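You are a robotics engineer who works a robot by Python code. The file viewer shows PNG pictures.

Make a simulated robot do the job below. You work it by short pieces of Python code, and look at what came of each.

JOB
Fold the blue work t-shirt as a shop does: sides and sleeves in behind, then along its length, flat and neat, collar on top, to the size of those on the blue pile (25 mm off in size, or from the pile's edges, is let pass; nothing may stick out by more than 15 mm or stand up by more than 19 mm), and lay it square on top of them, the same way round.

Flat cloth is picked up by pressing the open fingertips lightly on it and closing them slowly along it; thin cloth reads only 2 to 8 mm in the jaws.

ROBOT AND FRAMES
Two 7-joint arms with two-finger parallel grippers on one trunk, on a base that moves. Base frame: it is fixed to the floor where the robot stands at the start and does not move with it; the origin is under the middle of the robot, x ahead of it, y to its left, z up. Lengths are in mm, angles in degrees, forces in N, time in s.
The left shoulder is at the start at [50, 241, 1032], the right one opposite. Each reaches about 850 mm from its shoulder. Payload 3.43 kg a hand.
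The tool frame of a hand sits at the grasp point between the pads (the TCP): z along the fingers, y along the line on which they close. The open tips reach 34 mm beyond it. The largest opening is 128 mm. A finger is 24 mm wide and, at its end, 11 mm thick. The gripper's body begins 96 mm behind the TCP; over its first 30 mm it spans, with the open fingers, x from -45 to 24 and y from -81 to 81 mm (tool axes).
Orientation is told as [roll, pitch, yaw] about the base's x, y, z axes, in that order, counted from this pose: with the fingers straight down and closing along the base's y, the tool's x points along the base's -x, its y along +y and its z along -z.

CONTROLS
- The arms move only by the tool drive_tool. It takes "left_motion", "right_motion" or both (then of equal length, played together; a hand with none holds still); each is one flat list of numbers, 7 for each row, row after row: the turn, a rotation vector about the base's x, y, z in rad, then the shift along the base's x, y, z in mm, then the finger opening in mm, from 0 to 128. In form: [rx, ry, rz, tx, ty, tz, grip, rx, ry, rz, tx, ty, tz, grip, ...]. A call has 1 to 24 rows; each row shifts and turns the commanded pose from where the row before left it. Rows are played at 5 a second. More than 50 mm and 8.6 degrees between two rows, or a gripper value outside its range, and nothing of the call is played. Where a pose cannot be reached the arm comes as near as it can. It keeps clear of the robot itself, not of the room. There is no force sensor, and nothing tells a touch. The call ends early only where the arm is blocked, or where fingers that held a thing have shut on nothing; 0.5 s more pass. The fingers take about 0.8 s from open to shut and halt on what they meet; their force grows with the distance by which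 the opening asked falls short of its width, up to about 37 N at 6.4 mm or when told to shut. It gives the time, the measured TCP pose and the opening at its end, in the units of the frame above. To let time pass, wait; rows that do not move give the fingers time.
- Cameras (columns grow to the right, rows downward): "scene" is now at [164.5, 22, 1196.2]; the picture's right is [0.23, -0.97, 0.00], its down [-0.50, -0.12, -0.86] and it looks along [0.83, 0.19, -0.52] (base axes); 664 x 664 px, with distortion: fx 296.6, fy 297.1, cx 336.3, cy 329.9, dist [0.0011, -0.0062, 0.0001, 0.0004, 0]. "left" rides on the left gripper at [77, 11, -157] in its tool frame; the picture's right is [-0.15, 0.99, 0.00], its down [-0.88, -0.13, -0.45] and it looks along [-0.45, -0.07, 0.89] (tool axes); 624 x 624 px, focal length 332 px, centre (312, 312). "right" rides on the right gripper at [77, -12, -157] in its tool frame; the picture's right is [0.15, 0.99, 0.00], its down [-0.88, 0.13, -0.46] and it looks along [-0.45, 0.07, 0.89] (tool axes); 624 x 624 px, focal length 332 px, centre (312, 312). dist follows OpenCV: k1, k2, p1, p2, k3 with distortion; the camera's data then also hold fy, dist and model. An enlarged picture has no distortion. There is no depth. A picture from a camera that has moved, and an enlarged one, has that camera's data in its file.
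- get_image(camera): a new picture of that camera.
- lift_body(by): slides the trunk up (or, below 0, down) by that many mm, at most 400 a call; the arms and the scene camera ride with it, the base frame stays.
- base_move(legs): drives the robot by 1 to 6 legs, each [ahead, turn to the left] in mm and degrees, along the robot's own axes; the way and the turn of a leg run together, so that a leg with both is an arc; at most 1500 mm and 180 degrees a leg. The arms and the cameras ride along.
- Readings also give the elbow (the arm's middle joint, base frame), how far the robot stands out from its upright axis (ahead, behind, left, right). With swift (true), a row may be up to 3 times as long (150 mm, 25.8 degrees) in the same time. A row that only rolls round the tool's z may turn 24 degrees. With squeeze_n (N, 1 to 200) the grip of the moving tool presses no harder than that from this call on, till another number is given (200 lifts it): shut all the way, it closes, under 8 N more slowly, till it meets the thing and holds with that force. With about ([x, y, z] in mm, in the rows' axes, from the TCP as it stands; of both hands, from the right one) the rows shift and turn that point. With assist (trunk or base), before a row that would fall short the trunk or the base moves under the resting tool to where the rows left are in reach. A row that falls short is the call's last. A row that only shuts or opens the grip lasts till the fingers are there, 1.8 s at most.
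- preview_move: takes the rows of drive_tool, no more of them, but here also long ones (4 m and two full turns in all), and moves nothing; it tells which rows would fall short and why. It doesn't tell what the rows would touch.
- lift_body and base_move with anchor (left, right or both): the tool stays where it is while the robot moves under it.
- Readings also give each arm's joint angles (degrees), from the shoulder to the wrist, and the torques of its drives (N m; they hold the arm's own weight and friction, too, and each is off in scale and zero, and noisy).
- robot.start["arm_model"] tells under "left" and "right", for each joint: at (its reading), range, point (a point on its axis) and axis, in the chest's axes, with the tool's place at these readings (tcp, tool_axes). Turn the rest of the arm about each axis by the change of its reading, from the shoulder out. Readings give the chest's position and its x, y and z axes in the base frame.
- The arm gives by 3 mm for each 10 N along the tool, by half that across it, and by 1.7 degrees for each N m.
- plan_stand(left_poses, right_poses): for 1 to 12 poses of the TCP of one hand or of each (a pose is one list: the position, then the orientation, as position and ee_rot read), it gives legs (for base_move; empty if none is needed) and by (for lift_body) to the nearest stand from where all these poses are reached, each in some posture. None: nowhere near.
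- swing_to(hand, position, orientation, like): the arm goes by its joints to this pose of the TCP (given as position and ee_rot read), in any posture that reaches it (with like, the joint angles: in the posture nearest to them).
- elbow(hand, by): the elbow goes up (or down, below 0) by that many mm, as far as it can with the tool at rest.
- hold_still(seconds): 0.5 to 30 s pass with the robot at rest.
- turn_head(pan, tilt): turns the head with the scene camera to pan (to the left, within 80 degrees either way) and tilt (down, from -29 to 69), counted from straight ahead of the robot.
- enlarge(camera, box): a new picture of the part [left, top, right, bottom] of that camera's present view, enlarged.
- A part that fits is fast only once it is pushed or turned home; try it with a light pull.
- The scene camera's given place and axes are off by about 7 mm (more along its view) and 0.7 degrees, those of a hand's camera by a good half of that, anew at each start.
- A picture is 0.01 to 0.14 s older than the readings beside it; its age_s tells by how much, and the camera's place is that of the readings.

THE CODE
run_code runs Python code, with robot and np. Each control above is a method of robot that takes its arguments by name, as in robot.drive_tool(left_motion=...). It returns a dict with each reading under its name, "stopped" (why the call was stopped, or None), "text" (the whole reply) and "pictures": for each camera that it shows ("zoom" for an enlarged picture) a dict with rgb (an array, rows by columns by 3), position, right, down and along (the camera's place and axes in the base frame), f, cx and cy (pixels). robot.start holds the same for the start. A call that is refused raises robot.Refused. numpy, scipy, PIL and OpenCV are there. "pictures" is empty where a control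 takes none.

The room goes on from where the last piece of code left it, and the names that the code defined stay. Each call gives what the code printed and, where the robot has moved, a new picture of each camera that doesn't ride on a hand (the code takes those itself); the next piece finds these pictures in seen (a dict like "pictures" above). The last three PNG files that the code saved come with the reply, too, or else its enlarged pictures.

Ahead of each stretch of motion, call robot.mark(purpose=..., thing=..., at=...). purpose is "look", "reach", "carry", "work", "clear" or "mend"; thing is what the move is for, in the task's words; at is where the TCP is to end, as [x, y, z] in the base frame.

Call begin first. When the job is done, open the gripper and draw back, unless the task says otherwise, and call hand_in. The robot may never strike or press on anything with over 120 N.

Request:
begin()

```text
The code runs in /workdir/runs/start0.
time_s: 0.0
left_position: [365.4, 246.7, 1141.5]
left_ee_rot: [-0.1, -0.1, 0.1]
left_gripper_width: 128.0
left_joint angles: [161.2, 37.8, -125.9, 87.6, 140.8, -108.1, 40.4]
left_joint torques: [8.09, -3.79, 3.6, -4.44, 0.04, -0.1, -0.02]
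left_elbow: [143.0, 418.0, 1269.0]
right_position: [369.1, -51.0, 1104.6]
right_ee_rot: [0.0, 0.0, 0.0]
right_gripper_width: 128.0
right_joint angles: [146.8, 15.6, -108.1, 83.1, -36.6, 98.1, -117.8]
right_joint torques: [11.88, 1.47, 4.79, -5.72, 0.05, -0.08, 0.11]
right_elbow: [221.0, -306.0, 1282.0]
trunk travel left (down, up): [-203.0, 198.0]
robot x, y, heading: [1.8, -0.5, 0.3]
stands out: [420.0, 280.0, 490.0, 370.0]
chest position: [-0.0, -0.0, 1031.6]
chest axes: [[1.0, 0.0, 0.0], [0.0, 1.0, 0.0], [0.0, 0.0, 1.0]]
head pan, tilt: [13.1, 31.0]
at 0 s; pictures: scene
```

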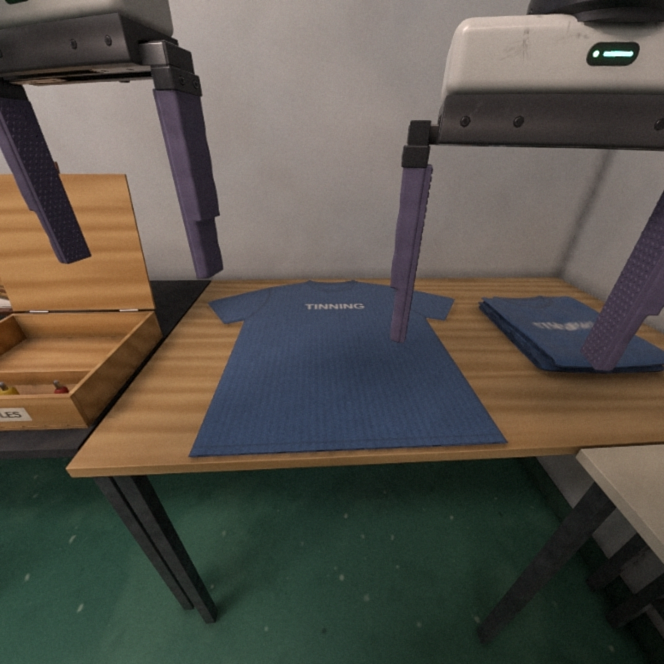

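```python
import json
from PIL import Image
for k,v in robot.start.items():
    if k=='pictures':
        for c,p in v.items():
            print(c,{a:(b if a!='rgb' else b.shape) for a,b in p.items()})
    else: print(k,v)
r=robot.get_image(camera='left'); L0=r['pictures']['left']; Image.fromarray(L0['rgb']).save('l0.png')
r=robot.get_image(camera='right'); R0=r['pictures']['right']; Image.fromarray(R0['rgb']).save('r0.png')
print({a:b for a,b in L0.items() if a!='rgb'})
print({a:b for a,b in R0.items() if a!='rgb'})
r=robot.enlarge(camera='scene',box=[454,230,664,440]); Z0=r['pictures']['zoom']; Image.fromarray(Z0['rgb']).save('z0.png')
print({a:b for a,b in Z0.items() if a!='rgb'})
```

```text
stopped None
text time_s: 0.0
left_position: [365.4, 246.7, 1141.5]
left_ee_rot: [-0.1, -0.1, 0.1]
left_gripper_width: 128.0
left_joint angles: [161.2, 37.8, -125.9, 87.6, 140.8, -108.1, 40.4]
left_joint torques: [8.09, -3.79, 3.6, -4.44, 0.04, -0.1, -0.02]
left_elbow: [143.0, 418.0, 1269.0]
right_position: [369.1, -51.0, 1104.6]
right_ee_rot: [0.0, 0.0, 0.0]
right_gripper_width: 128.0
right_joint angles: [146.8, 15.6, -108.1, 83.1, -36.6, 98.1, -117.8]
right_joint torques: [11.88, 1.47, 4.79, -5.72, 0.05, -0.08, 0.11]
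right_elbow: [221.0, -306.0, 1282.0]
trunk travel left (down, up): [-203.0, 198.0]
robot x, y, heading: [1.8, -0.5, 0.3]
stands out: [420.0, 280.0, 490.0, 370.0]
chest position: [-0.0, -0.0, 1031.6]
chest axes: [[1.0, 0.0, 0.0], [0.0, 1.0, 0.0], [0.0, 0.0, 1.0]]
head pan, tilt: [13.1, 31.0]
time_s 0.0
left_position [365.4, 246.7, 1141.5]
left_ee_rot [-0.1, -0.1, 0.1]
left_gripper_width 128.0
left_joint angles [161.2, 37.8, -125.9, 87.6, 140.8, -108.1, 40.4]
left_joint torques [8.09, -3.79, 3.6, -4.44, 0.04, -0.1, -0.02]
left_elbow [143.0, 418.0, 1269.0]
right_position [369.1, -51.0, 1104.6]
right_ee_rot [0.0, 0.0, 0.0]
right_gripper_width 128.0
right_joint angles [146.8, 15.6, -108.1, 83.1, -36.6, 98.1, -117.8]
right_joint torques [11.88, 1.47, 4.79, -5.72, 0.05, -0.08, 0.11]
right_elbow [221.0, -306.0, 1282.0]
trunk travel left (down, up) [-203.0, 198.0]
robot x, y, heading [1.8, -0.5, 0.3]
stands out [420.0, 280.0, 490.0, 370.0]
chest position [-0.0, -0.0, 1031.6]
chest axes [[1.0, 0.0, 0.0], [0.0, 1.0, 0.0], [0.0, 0.0, 1.0]]
head pan, tilt [13.1, 31.0]
scene {'position': array([ 164.5,   22. , 1196.2]), 'right': array([ 0.2263, -0.9741,  0.    ]), 'down': array([-0.5018, -0.1165, -0.8571]), 'along': array([ 0.8349,  0.1939, -0.5151]), 'f': 296.6, 'cx': 336.3, 'cy': 329.9, 'fy': 297.1, 'dist': array([ 0.0011, -0.0062,  0.0001,  0.0004,  0.    ]), 'model': 'radial', 'age_s': 0.048, 'rgb': (664, 664, 3)}
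right {'position': array([ 291.6,  -63.1, 1262.1]), 'right': array([-1.474e-01,  9.891e-01,  1.000e-04]), 'down': array([0.8804, 0.1312, 0.4558]), 'along': array([ 0.4508,  0.0673, -0.89  ]), 'f': 331.5, 'cx': 312.0, 'cy': 312.0, 'age_s': 0.044, 'rgb': (624, 624, 3)}
left {'position': array([ 288.3,  257.7, 1297.8]), 'right': array([ 0.1438,  0.9896, -0.0018]), 'down': array([ 0.8802, -0.1272,  0.4573]), 'along': array([ 0.4523, -0.0673, -0.8893]), 'f': 331.5, 'cx': 312.0, 'cy': 312.0, 'age_s': 0.033, 'rgb': (624, 624, 3)}
arm_model {'left': {'at': [161.21, 37.83, -125.89, 87.63, 140.76, -108.1, 40.36], 'range': [[-66.0, 170.0], [-23.0, 147.0], [-147.0, 147.0], [2.0, 144.0], [-164.0, 164.0], [-115.0, 115.0], [-172.0, 172.0]], 'point': [[50.0, 176.7, 0.0], [50.0, 241.1, 0.0], [73.7, 298.2, 69.5], [143.2, 418.5, 237.5], [217.2, 372.3, 282.1], [365.1, 247.0, 345.8], [365.2, 247.0, 290.8]], 'axis': [[0.0, -1.0, 0.0], [-0.9467, 0.0, 0.322], [-0.2544, -0.6133, -0.7478], [0.6512, 0.4631, -0.6013], [-0.7249, 0.614, -0.3122], [-0.6464, -0.763, 0.0005], [-0.0009, 0.0014, 1.0]], 'slides': [False, False, False, False, False, False, False], 'tcp': [365.3, 246.7, 109.8], 'tool_axes': [[-1.0, -0.0016, -0.0009], [-0.0016, 1.0, -0.0014], [0.0009, -0.0014, -1.0]]}, 'right': {'at': [146.82, 15.64, -108.12, 83.08, -36.57, 98.09, -117.77], 'range': [[-66.0, 170.0], [-23.0, 147.0], [-147.0, 147.0], [2.0, 144.0], [-164.0, 164.0], [-115.0, 115.0], [-172.0, 172.0]], 'point': [[50.0, -176.8, 0.0], [50.0, -241.2, 0.0], [99.0, -266.2, 75.0], [221.4, -306.4, 250.7], [275.1, -229.9, 280.2], [369.2, -51.2, 308.9], [369.2, -51.1, 253.9]], 'axis': [[0.0, -1.0, 0.0], [0.837, 0.0, -0.5472], [0.527, -0.2696, 0.806], [-0.7496, 0.2995, 0.5903], [0.4611, 0.8761, 0.141], [-0.8849, 0.4657, 0.0006], [-0.0003, 0.0005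, -1.0]], 'slides': [False, False, False, False, False, False, False], 'tcp': [369.1, -51.0, 72.9], 'tool_axes': [[-1.0, -0.0002, 0.0003], [-0.0002, 1.0, 0.0005], [-0.0003, 0.0005, -1.0]]}}
{'position': array([ 288.3,  257.7, 1297.8]), 'right': array([ 0.1438,  0.9896, -0.0018]), 'down': array([ 0.8802, -0.1272,  0.4573]), 'along': array([ 0.4523, -0.0673, -0.8893]), 'f': 331.5, 'cx': 312.0, 'cy': 312.0, 'age_s': 0.033}
{'position': array([ 291.6,  -63.1, 1262.1]), 'right': array([-1.474e-01,  9.891e-01,  1.000e-04]), 'down': array([0.8804, 0.1312, 0.4558]), 'along': array([ 0.4508,  0.0673, -0.89  ]), 'f': 331.5, 'cx': 312.0, 'cy': 312.0, 'age_s': 0.044}
{'position': array([ 164.5,   22. , 1196.2]), 'right': array([ 0.2263, -0.9741,  0.    ]), 'down': array([-0.5018, -0.1165, -0.8571]), 'along': array([ 0.8349,  0.1939, -0.5151]), 'f': 924.8, 'cx': -367.0, 'cy': 316.0, 'age_s': 0.048}
at 0 s; pictures: l0.png, r0.png, z0.png
```

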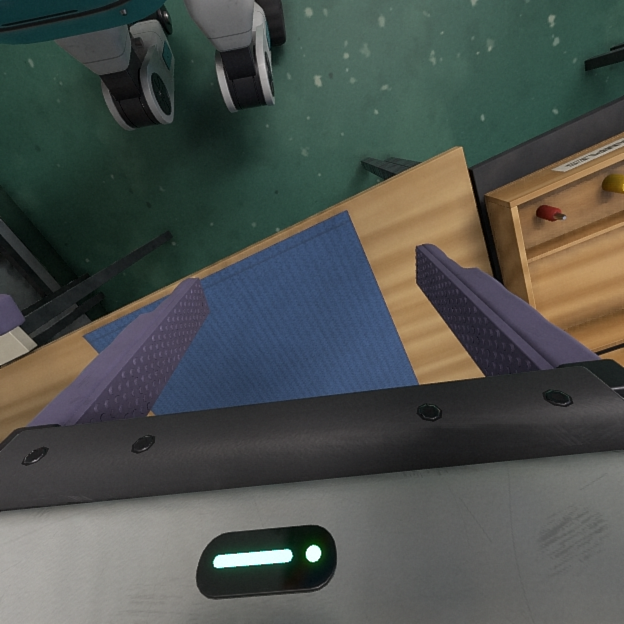

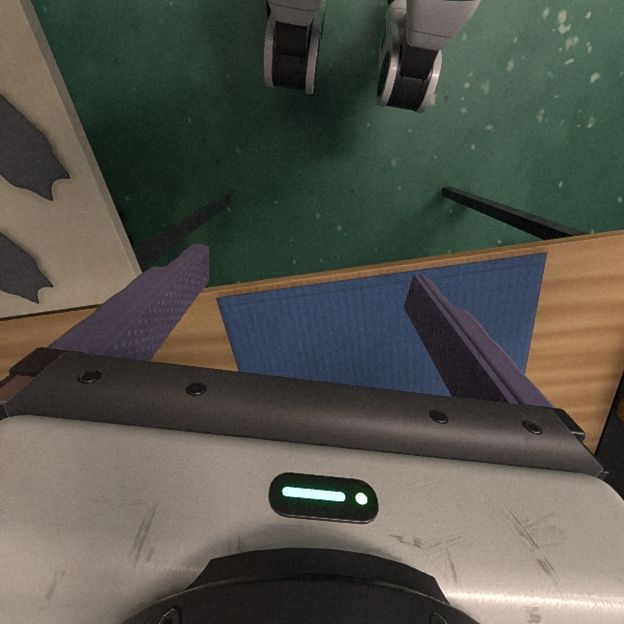

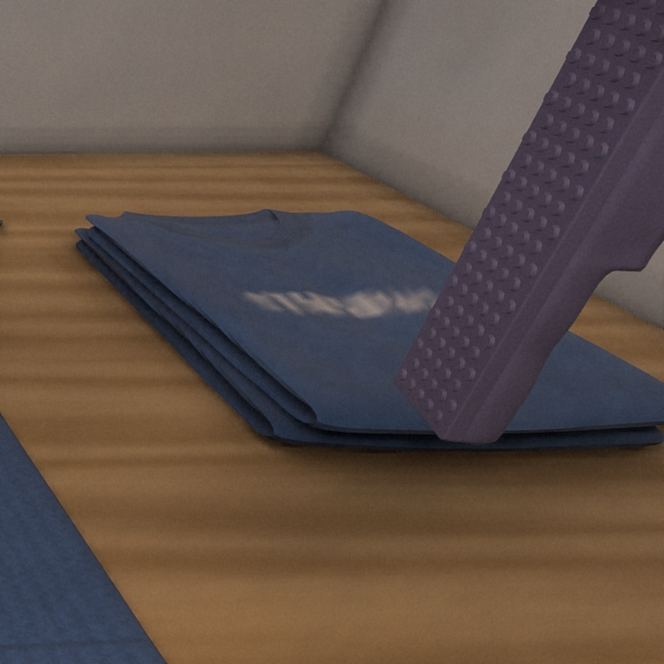

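```python
S0=robot.get_image(camera='scene')['pictures']['scene']
r=robot.enlarge(camera='scene',box=[275,250,395,370]); Z1=r['pictures']['zoom']; Image.fromarray(Z1['rgb']).save('z1.png')
r=robot.enlarge(camera='scene',box=[180,200,540,560]); Z2=r['pictures']['zoom']; Image.fromarray(Z2['rgb']).save('z2.png')
r=robot.enlarge(camera='scene',box=[470,260,590,380]); Z3=r['pictures']['zoom']; Image.fromarray(Z3['rgb']).save('z3.png')
```

```text
at 0 s; pictures: z1.png, z2.png, z3.png
```

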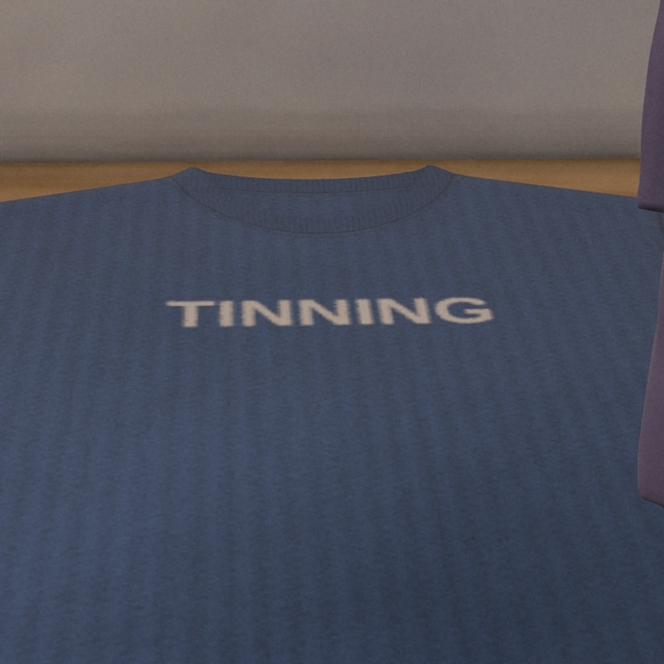

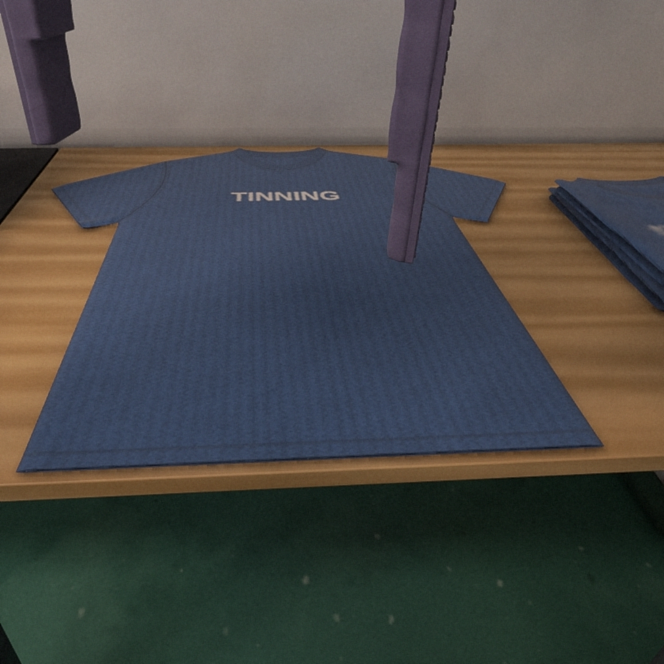

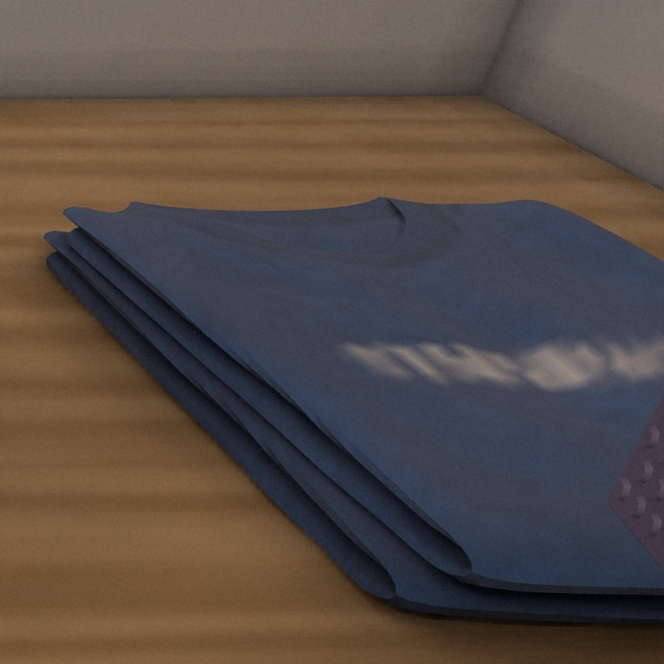

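```python
import cv2
def ray(c,u,v):
    x=(u-c['cx'])/c['f']; y=(v-c['cy'])/c.get('fy',c['f'])
    if 'dist' in c:
        p=cv2.undistortPoints(np.array([[[x,y]]],float),np.eye(3),np.array(c['dist']))[0,0]; x,y=p
    d=np.array(c['along'])+x*np.array(c['right'])+y*np.array(c['down'])
    return np.array(c['position'],float),d/np.linalg.norm(d)
def onz(c,u,v,z):
    o,d=ray(c,u,v); return o+d*(z-o[2])/d[2]
def tri(*obs):
    A=np.zeros((3,3));b=np.zeros(3);rs=[]
    for c,u,v in obs:
        o,d=ray(c,u,v);M=np.eye(3)-np.outer(d,d);A+=M;b+=M@o;rs.append((o,M))
    p=np.linalg.solve(A,b)
    return p.round(1),[round(float(np.linalg.norm(M@(p-o))),1) for o,M in rs]
def proj(c,P):
    P=np.atleast_2d(np.array(P,float))-np.array(c['position'])
    z=P@np.array(c['along']);x=P@np.array(c['right'])/z;y=P@np.array(c['down'])/z
    if 'dist' in c:
        k1,k2,p1,p2,k3=c['dist'];r2=x*x+y*y;k=1+k1*r2+k2*r2**2+k3*r2**3
        x,y=x*k+2*p1*x*y+p2*(r2+2*x*x),y*k+p1*(r2+2*y*y)+2*p2*x*y
    return np.stack([c['cx']+c['f']*x,c['cy']+c.get('fy',c['f'])*y],-1)
print('hemL',tri((Z2,17,471),(L0,347,210),(R0,547,253)))
print('hemR',tri((Z2,603,446),(L0,83,335),(R0,217,297)))
print('table corner',tri((S0,66,469),(L0,463,147)))
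np.set_printoptions(suppress=True,precision=1)
```

```text
hemL (array([382.7, 292.5, 809.1]), [6.2, 1.8, 6.6])
hemR (array([ 519.7, -171. ,  811.4]), [3.4, 3.6, 4.1])
table corner (array([324.1, 448.9, 817.3]), [1.8, 1.8])
at 0 s; pictures: none, as the robot has not moved
```

```python
ZT=811.
for n,(u,v) in dict(hemL=(17,471),hemR=(603,446),pitL=(118,223),slL1=(82,229),slL2=(51,189),shL=(168,160),neckL=(239,149),neckR=(320,148),slR2=(505,182),slR1=(489,222),pitR=(454,217)).items():
    print(n,onz(Z2,u,v,ZT))
for n,(u,v) in dict(tabNL=(66,469),tabFL=(211,280),tabFR=(560,277),tabN2=(582,448),side1=(578,451),side2=(664,446)).items():
    print(n,onz(S0,u,v,ZT))
def topdown(c,z,x0,x1,y0,y1,s=1.0,frame=None,grid=50):
    # picture: up = +x, left = +y
    xs=np.arange(x1,x0,-1/s); ys=np.arange(y1,y0,-1/s)
    X,Y=np.meshgrid(xs,ys,indexing='ij')
    P=np.stack([X.ravel(),Y.ravel(),np.full(X.size,z)],-1)
    if frame is not None:
        o,a=frame; ca,sa=np.cos(a),np.sin(a)
        P=np.stack([o[0]+ca*P[:,0]-sa*P[:,1],o[1]+sa*P[:,0]+ca*P[:,1],P[:,2]],-1)
    uv=proj(c,P).reshape(X.shape+(2,)).astype(np.float32)
    dep=((P-np.array(c['position']))@np.array(c['along'])).reshape(X.shape)
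    uv[dep<10]=-100
    im=cv2.remap(np.ascontiguousarray(c['rgb']),uv[...,0],uv[...,1],cv2.INTER_CUBIC)
    if grid:
        ov=im.copy()
        for x in range(int(np.ceil(x0/grid))*grid,int(x1)+1,grid):
            r=int(round((x1-x)*s)); cv2.line(ov,(0,r),(im.shape[1],r),(255,255,0),1)
        for y in range(int(np.ceil(y0/grid))*grid,int(y1)+1,grid):
            q=int(round((y1-y)*s)); cv2.line(ov,(q,0),(q,im.shape[0]),(255,255,0),1)
        im=cv2.addWeighted(im,0.78,ov,0.22,0)
        for x in range(int(np.ceil(x0/grid))*grid,int(x1)+1,grid):
            r=int(round((x1-x)*s)); cv2.putText(im,str(x),(2,r-2),0,0.36,(255,255,255),1)
        for y in range(int(np.ceil(y0/grid))*grid,int(y1)+1,grid*(1 if s*grid>=45 else 2)):
            q=int(round((y1-y)*s)); cv2.putText(im,str(y),(q+1,10),0,0.36,(255,255,255),1)
    return im
Image.fromarray(topdown(S0,ZT,100,1600,-1000,800,0.6)).save('td.png')
```

```text
hemL [387.1 297.6 811. ]
hemR [ 519.7 -167.5  811. ]
pitL [777.5 416.9 811. ]
slL1 [750.  458.1 811. ]
slL2 [855.8 577.7 811. ]
shL [1011.   442.2  811. ]
neckL [1091.2  333.   811. ]
neckR [1131.   184.3  811. ]
slR2 [1050.6 -142.7  811. ]
slR1 [ 901.9 -105.6  811. ]
pitR [906.  -56.6 811. ]
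tabNL [328.3 455.  811. ]
tabFL [1019.4  671.1  811. ]
tabFR [1328.9 -531.4  811. ]
tabN2 [ 534.5 -275.4  811. ]
side1 [ 527.2 -267.   811. ]
side2 [ 566.  -401.6  811. ]
at 0 s; pictures: td.png
```

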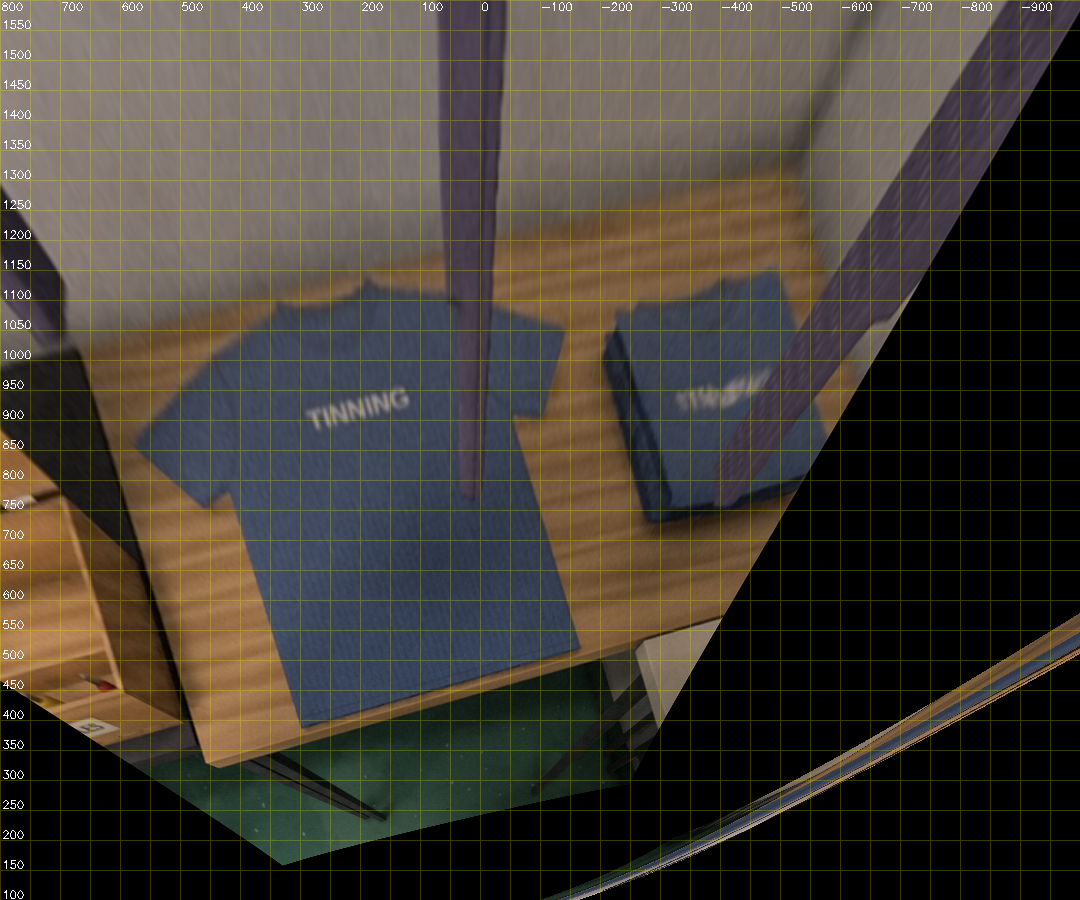

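```python
print('wheelR',tri((R0,293,62),(L0,140,98)))
print('wheelL',tri((R0,411,80),(L0,247,82)))
for n,(u,v) in dict(wR=(293,92),wL=(408,110),legL=(444,190),legR=(228,200)).items():
    print(n,onz(R0,u,v,0),onz(R0,u,v,80))
print('legL',tri((R0,444,190),(S0,212,621),(L0,364,163)))
print('legR',tri((R0,228,200),(S0,483,641),(L0,170,236)))
print('side table corner',tri((S0,578,452),(L0,35,344)))
for z in (800,900,1000,1100): print('teal',z,onz(L0,60,40,z),onz(L0,150,15,z))
r=robot.enlarge(camera='left',box=[0,0,312,312]); Image.fromarray(r['pictures']['zoom']['rgb']).save('a.png')
r=robot.enlarge(camera='right',box=[200,0,512,312]); Image.fromarray(r['pictures']['zoom']['rgb']).save('b.png')
r=robot.enlarge(camera='scene',box=[180,400,290,510]); Image.fromarray(r['pictures']['zoom']['rgb']).save('c.png')
```

```text
wheelR (array([ 144. , -125.8,  387. ]), [2.3, 2.3])
wheelL (array([146.5, 129.2, 404. ]), [3.5, 3.5])
wR [ 159.3 -144.     0. ] [ 167.7 -138.9   80. ]
wL [152.9 232.8   0. ] [161.7 214.1  80. ]
legL [372.9 429.5   0. ] [367.7 398.3  80. ]
legR [ 522.1 -338.3    0. ] [ 507.5 -320.9   80. ]
legL (array([374.2, 427.1,  35.3]), [11.1, 12.7, 5.9])
legR (array([ 522.6, -334.1,    8.8]), [3.1, 12.1, 12.3])
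side table corner (array([ 531.8, -271.6,  804.5]), [0.5, 0.5])
teal 800 [138.8 -24.2 800. ] [132.4  90.1 800. ]
teal 900 [168.9  32.5 900. ] [163.7 123.8 900. ]
teal 1000 [ 198.9   89.1 1000. ] [ 195.   157.5 1000. ]
teal 1100 [ 228.9  145.7 1100. ] [ 226.3  191.1 1100. ]
at 0 s; pictures: a.png, b.png, c.png
```

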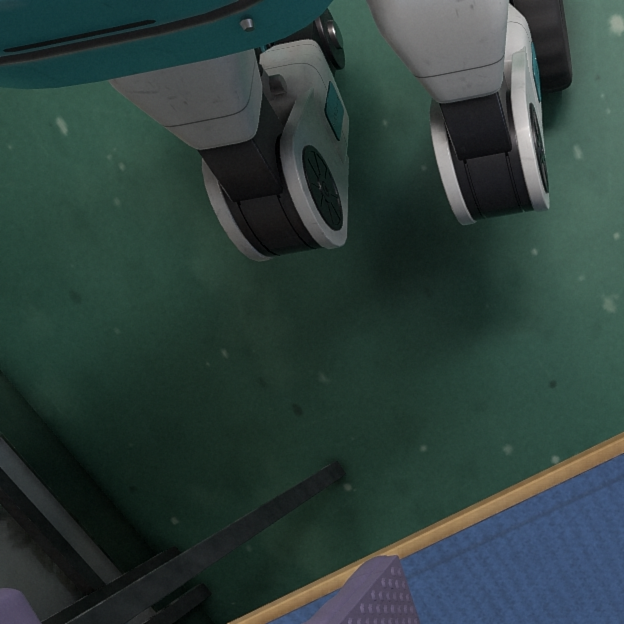

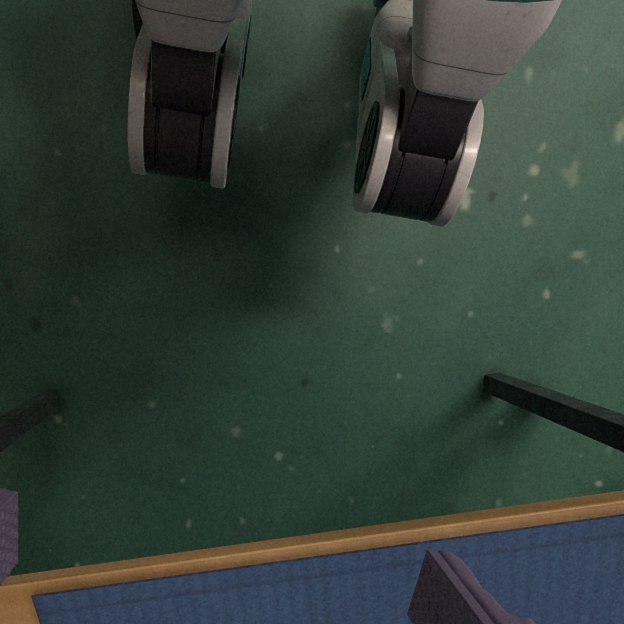

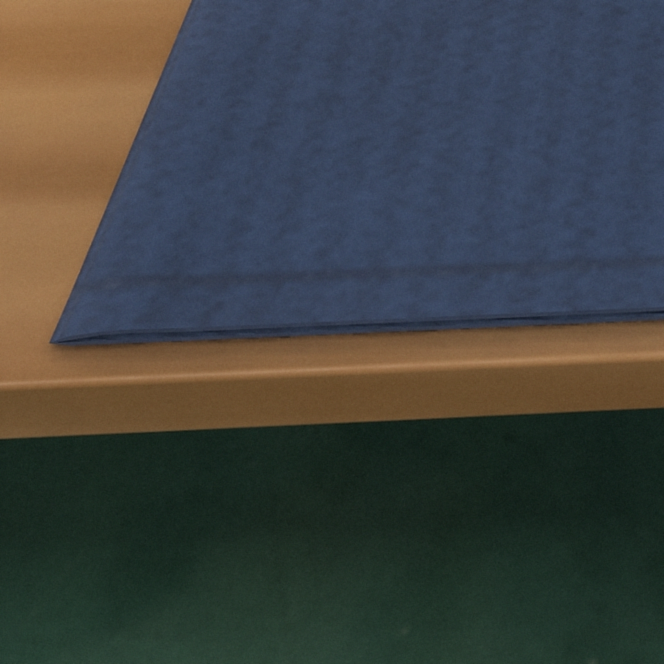

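```python
from scipy.spatial.transform import Rotation as Rot
TH=np.radians(16.0); O=np.array([453.4,65.0])
U=np.array([np.cos(TH),np.sin(TH),0]); V=np.array([-np.sin(TH),np.cos(TH),0]); ZZ=np.array([0,0,1.])
def W(u,v,z): return np.array([O[0],O[1],0])+u*U+v*V+z*ZZ
def T(p): 
    q=np.array(p,float); d=np.array([q[0]-O[0],q[1]-O[1],0]); return np.array([d@U,d@V,q[2] if len(q)>2 else 0])
R0M=np.diag([-1.,1,-1])
def rpy2R(a): return Rot.from_euler('xyz',a,degrees=True).as_matrix()@R0M
def R2rpy(R): return Rot.from_matrix(R@R0M.T).as_euler('xyz',degrees=True)
RT=Rot.from_euler('z',TH).as_matrix()
def ori(yaw=0,fwd=0,side=0):
    # in the table frame: yaw about z first, then fingers tipped toward +u by fwd, then toward +v by side
    return RT@Rot.from_euler('x',side,degrees=True).as_matrix()@Rot.from_euler('y',-fwd,degrees=True).as_matrix()@Rot.from_euler('z',yaw,degrees=True).as_matrix()@R0M
def pose(tip,R): 
    return list((tip-34*R[:,2]).round(1))+list(R2rpy(R).round(1))
def stand_after(legs,x=1.8,y=-0.5,h=0.3):
    h=np.radians(h)
    for a,t in legs:
        t=np.radians(t)
        if abs(t)<1e-6: x+=a*np.cos(h); y+=a*np.sin(h)
        else: r=a/t; x+=r*(np.sin(h+t)-np.sin(h)); y+=-r*(np.cos(h+t)-np.cos(h))
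        h+=t
    p=T([x,y]); return p[0].round(),p[1].round(),round(np.degrees(h-TH),1)
print('robot now',stand_after([]))
for n,(u,v) in dict(a=(140,272),b=(35,0)).items(): print('side table',T(onz(R0,u,v,805)))
for hand in ('left','right'):
  for uu,f in ((400,0),(500,0),(600,0),(645,0),(645,20),(645,40)):
    try:
        r=robot.plan_stand(**{hand+'_poses':[pose(W(uu,130,ZT),ori(0,f))]})
        print(hand,uu,f,r.get('legs'),r.get('by'),stand_after(r['legs']) if r.get('legs') is not None else r['text'])
    except robot.Refused as e: print(hand,uu,f,'refused',e)
print(r['text'])
```

```text
robot now (np.float64(-452.0), np.float64(62.0), np.float64(-15.7))
side table [ -56.6 -349.4  805. ]
side table [-360.  -348.2  805. ]
left 400 0 [[225.0, 0.0], [0.0, -15.0]] 0.0 (np.float64(-236.0), np.float64(1.0), np.float64(-30.7))
left 500 0 [[0.0, 18.4], [237.2, 0.0], [0.0, -78.4]] 0.0 (np.float64(-215.0), np.float64(73.0), np.float64(-75.7))
left 600 0 [[0.0, 33.7], [270.4, 0.0], [0.0, -93.7]] 0.0 (np.float64(-195.0), np.float64(145.0), np.float64(-75.7))
left 645 0 None None legs: None
by: None
left 645 20 [[0.0, 33.7], [270.4, 0.0], [0.0, -93.7]] 0.0 (np.float64(-195.0), np.float64(145.0), np.float64(-75.7))
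left 645 40 [[225.0, 0.0], [0.0, -30.0]] 0.0 (np.float64(-236.0), np.float64(1.0), np.float64(-45.7))
right 400 0 [[0.0, 45.0], [212.1, 0.0], [0.0, 15.0]] 0.0 (np.float64(-267.0), np.float64(165.0), np.float64(44.3))
right 500 0 [[0.0, 18.4], [237.2, 0.0], [0.0, 71.6]] 0.0 (np.float64(-215.0), np.float64(73.0), np.float64(74.3))
right 600 0 [[0.0, 33.7], [270.4, 0.0], [0.0, 56.3]] 0.0 (np.float64(-195.0), np.float64(145.0), np.float64(74.3))
right 645 0 None None legs: None
by: None
right 645 20 [[0.0, 33.7], [270.4, 0.0], [0.0, 56.3]] 0.0 (np.float64(-195.0), np.float64(145.0), np.float64(74.3))
right 645 40 [[225.0, 0.0], [0.0, 90.0]] 0.0 (np.float64(-236.0), np.float64(1.0), np.float64(74.3))
legs: [[225.0, 0.0], [0.0, 90.0]]
by: 0.0
at 0 s; pictures: scene
```

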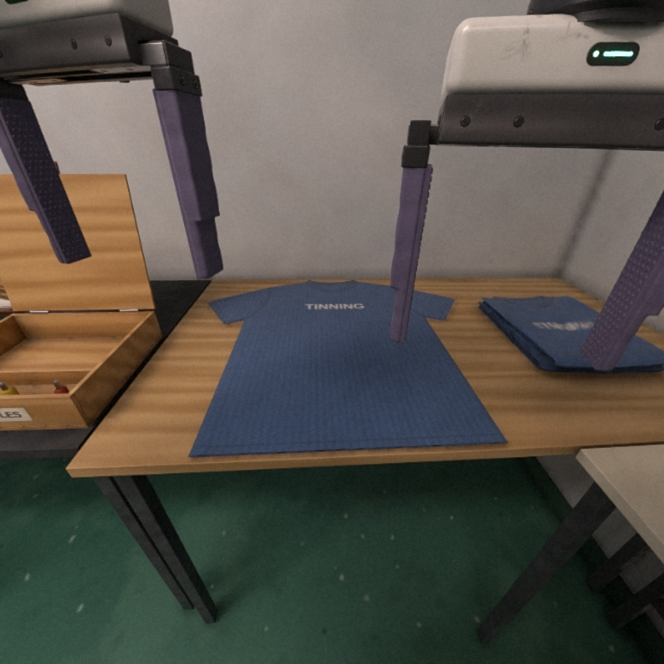

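```python
def ps(n,lp,rp):
    kw={}
    if lp: kw['left_poses']=lp
    if rp: kw['right_poses']=rp
    try:
        r=robot.plan_stand(**kw)
        print(n,r.get('legs'),r.get('by'),[float(x) for x in stand_after(r['legs'])] if r.get('legs') is not None else None)
    except robot.Refused as e: print(n,'refused',e)
for uu in (380,410,440,470,500,530):
    ps(f'sym {uu}',[pose(W(uu,240,ZT),ori())],[pose(W(uu,-140,ZT),ori())])
for f in (20,30,40,50):
    ps(f'Lfar +130 {f}',[pose(W(645,130,ZT),ori(0,f))],[pose(W(20,130,ZT),ori())])
    ps(f'Rfar +130 {f}',[pose(W(20,130,ZT),ori())],[pose(W(645,130,ZT),ori(0,f))])
    ps(f'Lfar -130 {f}',[pose(W(645,-130,ZT),ori(0,f))],[pose(W(20,-130,ZT),ori())])
    ps(f'Rfar -130 {f}',[pose(W(20,-130,ZT),ori())],[pose(W(645,-130,ZT),ori(0,f))])
```

```text
sym 380 [[0.0, 14.0], [309.2, 0.0], [0.0, 1.0]] 100.0 [-143.0, 52.0, -0.7]
sym 410 [[0.0, 14.0], [309.2, 0.0], [0.0, 1.0]] 100.0 [-143.0, 52.0, -0.7]
sym 440 [[0.0, 14.0], [309.2, 0.0], [0.0, 1.0]] 100.0 [-143.0, 52.0, -0.7]
sym 470 [[0.0, 14.0], [309.2, 0.0], [0.0, 1.0]] 100.0 [-143.0, 52.0, -0.7]
sym 500 None None None
sym 530 None None None
Lfar +130 20 None None None
Rfar +130 20 None None None
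Lfar -130 20 [[0.0, 33.7], [270.4, 0.0], [0.0, -93.7]] 0.0 [-195.0, 145.0, -75.7]
Rfar -130 20 None None None
Lfar +130 30 None None None
Rfar +130 30 None None None
Lfar -130 30 [[0.0, 33.7], [270.4, 0.0], [0.0, -93.7]] 0.0 [-195.0, 145.0, -75.7]
Rfar -130 30 None None None
Lfar +130 40 None None None
Rfar +130 40 [[225.0, 0.0], [0.0, 60.0]] 0.0 [-236.0, 1.0, 44.3]
Lfar -130 40 [[0.0, 33.7], [270.4, 0.0], [0.0, -93.7]] 0.0 [-195.0, 145.0, -75.7]
Rfar -130 40 None None None
Lfar +130 50 None None None
Rfar +130 50 [[225.0, 0.0], [0.0, 60.0]] 0.0 [-236.0, 1.0, 44.3]
Lfar -130 50 [[0.0, 33.7], [270.4, 0.0], [0.0, -93.7]] 0.0 [-195.0, 145.0, -75.7]
Rfar -130 50 None None None
at 0 s; pictures: scene
```

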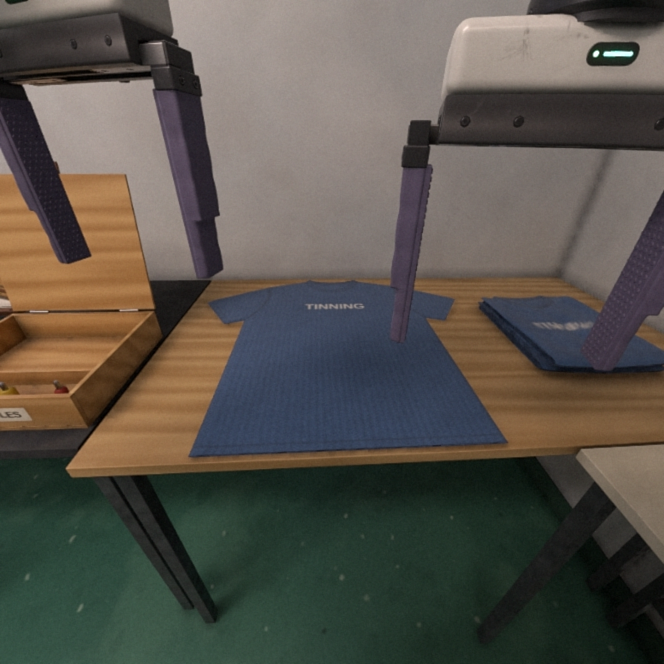

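```python
state=dict(robot.start)
def cur(h,s=None):
    s=s or state
    return np.array(s[h+'_position'],float), rpy2R(s[h+'_ee_rot']), float(s[h+'_gripper_width'])
def standT(u0,v0,hd,dz):
    # maps world poses for a candidate stand to the same poses relative to the robot as it stands now
    x,y,h=state['robot x, y, heading']
    Rn=Rot.from_euler('z',h,degrees=True).as_matrix(); pn=np.array([x,y,state['chest position'][2]])
    Rc=Rot.from_euler('z',np.degrees(TH)+hd,degrees=True).as_matrix(); pc=W(u0,v0,1031.6+dz)
    return lambda p,R:(pn+Rn@Rc.T@(p-pc),Rn@Rc.T@R)
def prev(lw,rw,f=None):
    kw={}
    for h,ws in (('left',lw),('right',rw)):
        if not ws: continue
        p,R,g=cur(h); rows=[]
        for tip,Rn in ws:
            q=tip-34*Rn[:,2]
            if f: q,Rn=f(q,Rn)
            rows+=list(Rot.from_matrix(Rn@R.T).as_rotvec())+list(q-p)+[40]
            p,R=q,Rn
        kw[h+'_motion']=[float(x) for x in rows]
    try: return robot.preview_move(**kw)['text']
    except robot.Refused as e: return 'refused '+str(e)
f=standT(-190,110,-75,130)
lw=[(W(600,-130,ZT+150),ori(0,20)),(W(645,-130,ZT),ori(0,20)),(W(600,30,ZT+255),ori(0,20)),(W(645,-220,ZT),ori(0,25))]
rw=[(W(20,-130,ZT+150),ori()),(W(20,-130,ZT),ori()),(W(0,-80,ZT+130),ori()),(W(20,-220,ZT),ori())]
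print(prev(lw,rw,f))
f=standT(-190,240,-80,130)
lw=[(W(600,40,ZT+150),ori(0,15)),(W(645,40,ZT),ori(0,15)),(W(600,-210,ZT+255),ori(0,15,-30)),(W(645,40,ZT),ori(0,15,-20))]
rw=[(W(20,40,ZT+150),ori()),(W(20,40,ZT),ori()),(W(0,-90,ZT+130),ori()),(W(20,40,ZT),ori())]
print(prev(lw,rw,f))
print('left wheel',[T(onz(L0,284,30,z)) for z in (80,120)],[onz(L0,284,30,z) for z in (80,120,160)])
print('knee outer',[onz(R0,440,70,z) for z in (390,)],onz(R0,264,60,390),onz(R0,293,92,390),onz(R0,408,110,390))
print('hip outer',[onz(R0,478,0,z) for z in (600,700,800)])
```

```text
every row is in reach
left hand would fall short: row 1 (row 1: joint 1, 6 at its end (1 is at the shoulder); short by 269.0 mm and 39.0 degrees; another posture of the arm reaches the last pose; with assist the robot looks for a place from which the rows are in reach)
right hand would fall short: row 1, 2, 3, 4 (row 1: the arm would meet the robot's body; short by 28.0 mm and 6.0 degrees; no clear posture reaches the last pose from here; it does with the tool turned by [12.0, 9.0, 0.0] degrees about the base axes; with assist the robot looks for a place from which the rows are in reach)
left wheel [array([-399.4,  272.7,   80. ]), array([-389.8,  271.3,  120. ])] [array([ -5.7, 217. ,  80. ]), array([  3.9, 218.4, 120. ]), array([ 13.6, 219.7, 160. ])]
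knee outer [array([114.1, 189. , 390. ])] [ 152.6 -187.   390. ] [ 200.2 -119.   390. ] [195.7 141.4 390. ]
hip outer [array([ 64.9, 157.3, 600. ]), array([ 99.1, 124. , 700. ]), array([133.4,  90.7, 800. ])]
at 0 s; pictures: scene
```

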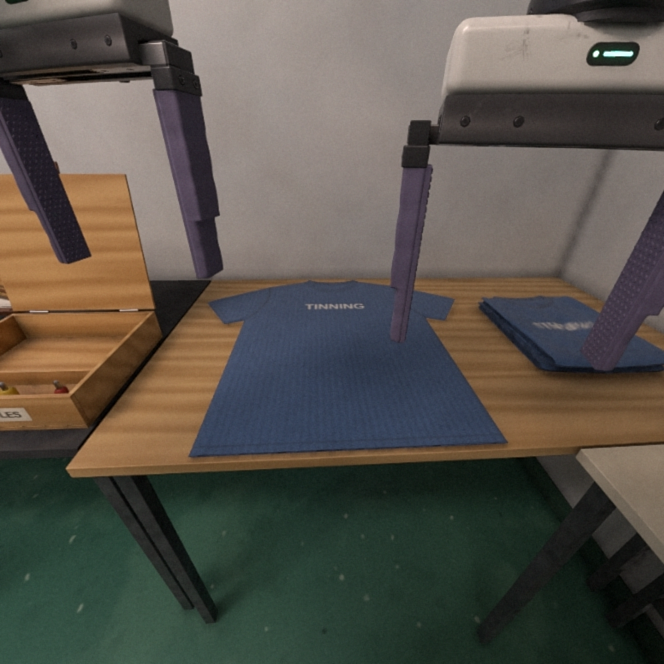

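```python
def prev2(segs):
    kw={}
    for i,h in enumerate(('left','right')):
        p,R,g=cur(h); rows=[]
        for sg in segs:
            f=sg[2]
            for tip,Rn in sg[i]:
                q=tip-34*Rn[:,2]
                if f: q,Rn=f(q,Rn)
                rows+=list(Rot.from_matrix(Rn@R.T).as_rotvec())+list(q-p)+[40]
                p,R=q,Rn
        kw[h+'_motion']=[float(x) for x in rows]
    try: return robot.preview_move(**kw)['text']
    except robot.Refused as e: return 'refused '+str(e)
for hd,v0,back,f1,f2,f3,f4 in ((-80,110,130,12,25,15,15),(-80,110,130,15,30,20,20),(-85,130,120,12,25,15,15),(-80,140,130,15,30,20,20)):
    s1=standT(-198,v0,hd,130)
    u2=-198-back*np.cos(np.radians(hd)); v2=v0-back*np.sin(np.radians(hd))
    s2=standT(u2,v2,hd,130)
    l1=[(W(600,-130,ZT+150),ori(0,20)),(W(645,-130,ZT),ori(0,f1)),(W(600,0,ZT+255),ori(0,f1)),(W(645,-240,ZT),ori(0,f2)),(W(600,-240,ZT+100),ori(0,f2))]
    r1=[(W(20,-130,ZT+150),ori()),(W(20,-130,ZT),ori()),(W(0,-110,ZT+130),ori()),(W(20,-240,ZT),ori()),(W(20,-240,ZT+100),ori())]
    l2=[(W(620,20,ZT+100),ori(0,f3)),(W(645,20,ZT),ori(0,f3)),(W(600,-230,ZT+255),ori(0,f4,-25)),(W(645,20,ZT),ori(0,f3,-20))]
    r2=[(W(20,20,ZT+100),ori()),(W(20,20,ZT),ori()),(W(0,-110,ZT+130),ori()),(W(20,20,ZT),ori())]
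    print(hd,v0,back,f1,f2,f3,(round(u2),round(v2)),'\n  ',prev2([(l1,r1,s1),(l2,r2,s2)]))
```

```text
-80 110 130 12 25 15 (-221, 238) 
   left hand would fall short: row 8, 9 (row 8: the arm is stretched; short by 76.0 mm and 6.0 degrees; another posture of the arm reaches the last pose; with assist the robot looks for a place from which the rows are in reach)
right hand would fall short: row 1, 2, 3, 4, 5, 6, 7, 8, 9 (row 1: the arm would meet the robot's body; short by 18.0 mm and 4.0 degrees; no clear posture reaches the last pose from here; it does with the tool turned by [15.0, -3.0, 0.0] degrees about the base axes; with assist the robot looks for a place from which the rows are in reach)
-80 110 130 15 30 20 (-221, 238) 
   right hand would fall short: row 1, 2, 3, 4, 5, 6, 7, 8, 9 (row 1: the arm would meet the robot's body; short by 18.0 mm and 4.0 degrees; no clear posture reaches the last pose from here; it does with the tool turned by [15.0, -3.0, 0.0] degrees about the base axes; with assist the robot looks for a place from which the rows are in reach)
-85 130 120 12 25 15 (-208, 250) 
   left hand would fall short: row 1, 8 (row 1: joint 1, 6 at its end (1 is at the shoulder); short by 315.0 mm and 47.0 degrees; another posture of the arm reaches the last pose; with assist the robot looks for a place from which the rows are in reach)
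right hand would fall short: row 1, 2, 3, 4, 5, 6, 7, 8, 9 (row 1: the arm would meet the robot's body; short by 48.0 mm and 11.0 degrees; no clear posture reaches the last pose from here; it does with the tool turned by [23.0, 19.0, 0.0] degrees about the base axes; with assist the robot looks for a place from which the rows are in reach)
-80 140 130 15 30 20 (-221, 268) 
   left hand would fall short: row 8 (row 8: the arm is stretched; short by 63.0 mm and 5.0 degrees; another posture of the arm reaches the last pose; with assist the robot looks for a place from which the rows are in reach)
right hand would fall short: row 2, 4, 5, 6, 7, 8, 9 (row 2: the arm would meet the robot's body; short by 11.0 mm and 0.0 degrees; no clear posture reaches the last pose from here; it does with the tool turned by [12.0, 9.0, 0.0] degrees about the base axes; with assist the robot looks for a place from which the rows are in reach)
at 0 s; pictures: scene
```

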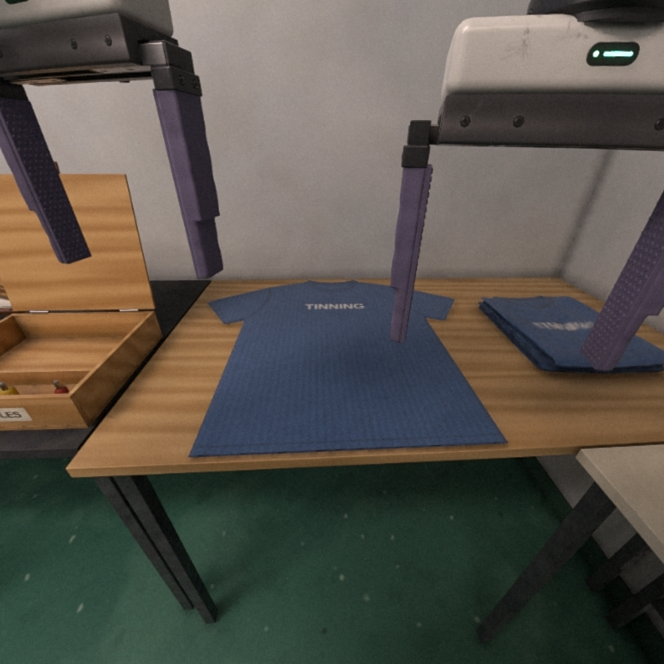

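```python
def ok(t): return t.strip().startswith('every row')
for dz in (130,195):
  for hd in (-50,-60,-70):
    for yaw in (0,180):
        res=None
        for dv in range(120,300,20):
            f=standT(-198,dv,hd,dz)
            pre=[(W(20,-120,ZT+200),ori(0 if yaw==0 else -120))] 
            t=prev(None,pre+[(W(20,0,ZT+100),ori(-yaw)),(W(20,0,ZT),ori(-yaw)),(W(5,20,ZT+130),ori(-yaw))],f)
            if ok(t): res=dv;break
        fm=None
        if res:
            f=standT(-198,res,hd,dz)
            for ff in range(8,44,3):
                t=prev([(W(500,-60,ZT+150),ori(0,20)),(W(645,0,ZT),ori(0,ff))],None,f)
                if ok(t): fm=ff;break
        print(dz,hd,yaw,'min dv',res,'min f',fm, '' if fm else t[:150])
```

```text
130 -50 0 min dv 140 min f 17 
130 -50 180 min dv 140 min f 17 
130 -60 0 min dv 160 min f 11 
130 -60 180 min dv 160 min f 11 
130 -70 0 min dv 200 min f 11 
130 -70 180 min dv 200 min f 11 
195 -50 0 min dv 120 min f 20 
195 -50 180 min dv 120 min f 20 
195 -60 0 min dv 140 min f 14 
195 -60 180 min dv 160 min f 14 
195 -70 0 min dv 180 min f 11 
195 -70 180 min dv 200 min f 14
at 0 s; pictures: scene
```

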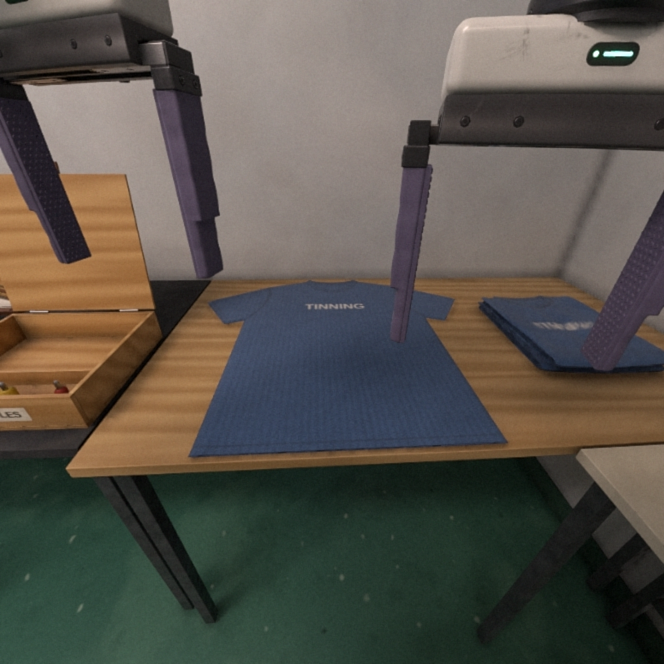

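```python
for v in (-20,-50,-80):
    for ff in (20,26,32):
        ps(f'v {v} f {ff}',[pose(W(645,v,ZT),ori(0,ff))],[pose(W(20,v,ZT),ori())])
ps('x',[pose(W(590,200,ZT),ori(0,0))],[pose(W(150,-300,ZT),ori())])
ps('y',[pose(W(560,300,ZT),ori(0,0))],[pose(W(200,-150,ZT),ori())])
ps('z',[pose(W(540,300,ZT),ori(0,0))],[pose(W(280,-100,ZT),ori())])
```

```text
v -20 f 20 None None None
v -20 f 26 None None None
v -20 f 32 None None None
v -50 f 20 None None None
v -50 f 26 None None None
v -50 f 32 None None None
v -80 f 20 [[0.0, 33.7], [270.4, 0.0], [0.0, -93.7]] 0.0 [-195.0, 145.0, -75.7]
v -80 f 26 [[0.0, 33.7], [270.4, 0.0], [0.0, -93.7]] 0.0 [-195.0, 145.0, -75.7]
v -80 f 32 [[0.0, 33.7], [270.4, 0.0], [0.0, -93.7]] 0.0 [-195.0, 145.0, -75.7]
x None None None
y None None None
z None None None
at 0 s; pictures: scene
```

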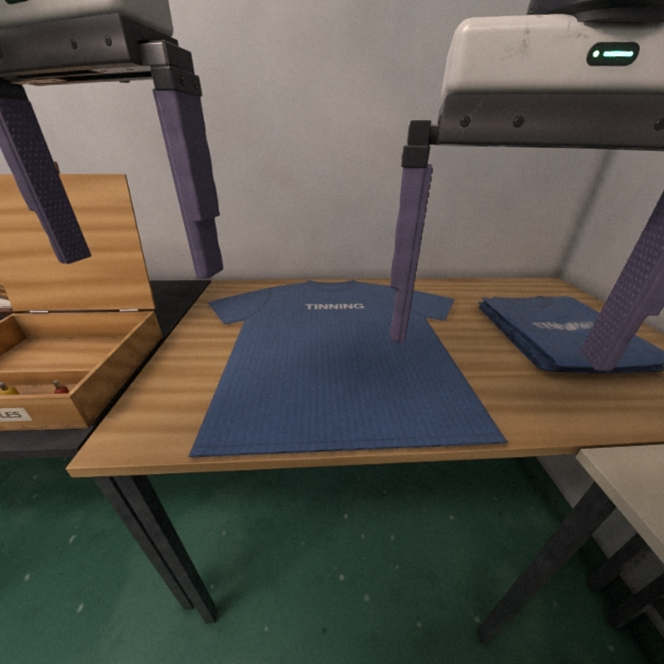

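```python
from scipy.optimize import fsolve
def upd(r):
    for k,v in r.items():
        if k not in ('pictures',): state[k]=v
    if r.get('stopped'): print('STOPPED',r['stopped'])
    return r
def where():
    x,y,h=state['robot x, y, heading']; p=T([x,y]); return p[0],p[1],h-np.degrees(TH)
def endpose(legs):
    u,v,h=where(); h=np.radians(h)
    for a,t in legs:
        t=np.radians(t)
        if abs(t)<1e-6: u+=a*np.cos(h); v+=a*np.sin(h)
        else: r=a/t; u+=r*(np.sin(h+t)-np.sin(h)); v+=-r*(np.cos(h+t)-np.cos(h))
        h+=t
    return np.array([u,v,np.degrees(h)])
def mk(x):
    psi,s=x; return [[0,psi-where()[2]],[s,0],[80*np.radians(psi+68),-68-psi]]
x=fsolve(lambda x:endpose(mk(x))[:2]-[-207,85],[24,150]); legs=[[round(float(a),1),round(float(b),1)] for a,b in mk(x)]
print(legs,endpose(legs))
robot.mark(purpose='reach',thing='blue work t-shirt',at=[float(a) for a in W(330,-127,ZT+34)])
upd(robot.lift_body(by=130))
S1=robot.get_image(camera='scene')['pictures']['scene']; L1=robot.get_image(camera='left')['pictures']['left']; R1=robot.get_image(camera='right')['pictures']['right']
r=upd(robot.base_move(legs=legs)); print(where())
S2=robot.get_image(camera='scene')['pictures']['scene']
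r=upd(robot.turn_head(pan=50,tilt=45)); print(r['text'])
S3=robot.get_image(camera='scene')['pictures']['scene']; L3=robot.get_image(camera='left')['pictures']['left']; R3=robot.get_image(camera='right')['pictures']['right']
Image.fromarray(S1['rgb']).save('s1.png');Image.fromarray(S2['rgb']).save('s2.png');Image.fromarray(np.hstack([L3['rgb'],R3['rgb']])).save('h3.png')
```

```text
[[0.0, 41.4], [151.3, 0.0], [130.8, -93.7]] [-207.   85.  -68.]
(np.float64(-207.5785978114942), np.float64(87.29820004223411), np.float64(-68.0))
time_s: 10.9
left_position: [647.9, -46.5, 1271.3]
left_ee_rot: [-0.1, -0.1, -51.9]
left_gripper_width: 128.0
left_joint angles: [161.1, 37.8, -125.7, 87.6, 140.7, -108.2, 40.5]
left_joint torques: [7.99, -3.94, 3.71, -4.4, 0.04, -0.1, -0.01]
left_elbow: [647.0, 234.0, 1398.0]
right_position: [415.9, -233.1, 1234.5]
right_ee_rot: [0.0, 0.0, -52.0]
right_gripper_width: 128.0
right_joint angles: [146.8, 15.7, -108.0, 83.0, -36.6, 98.2, -117.8]
right_joint torques: [11.83, 1.6, 4.77, -5.54, 0.1, -0.06, 0.11]
right_elbow: [124.0, -274.0, 1412.0]
trunk travel left (down, up): [-332.0, 69.0]
robot x, y, heading: [229.8, 91.7, -52.0]
stands out: [420.0, 280.0, 490.0, 370.0]
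chest position: [229.1, 89.6, 1161.1]
chest axes: [[0.6154, -0.7882, 0.0], [0.7882, 0.6154, 0.0], [0.0, 0.0, 1.0]]
head pan, tilt: [50.0, 44.9]
at 11 s; pictures: scene, s1.png, s2.png, h3.png
```

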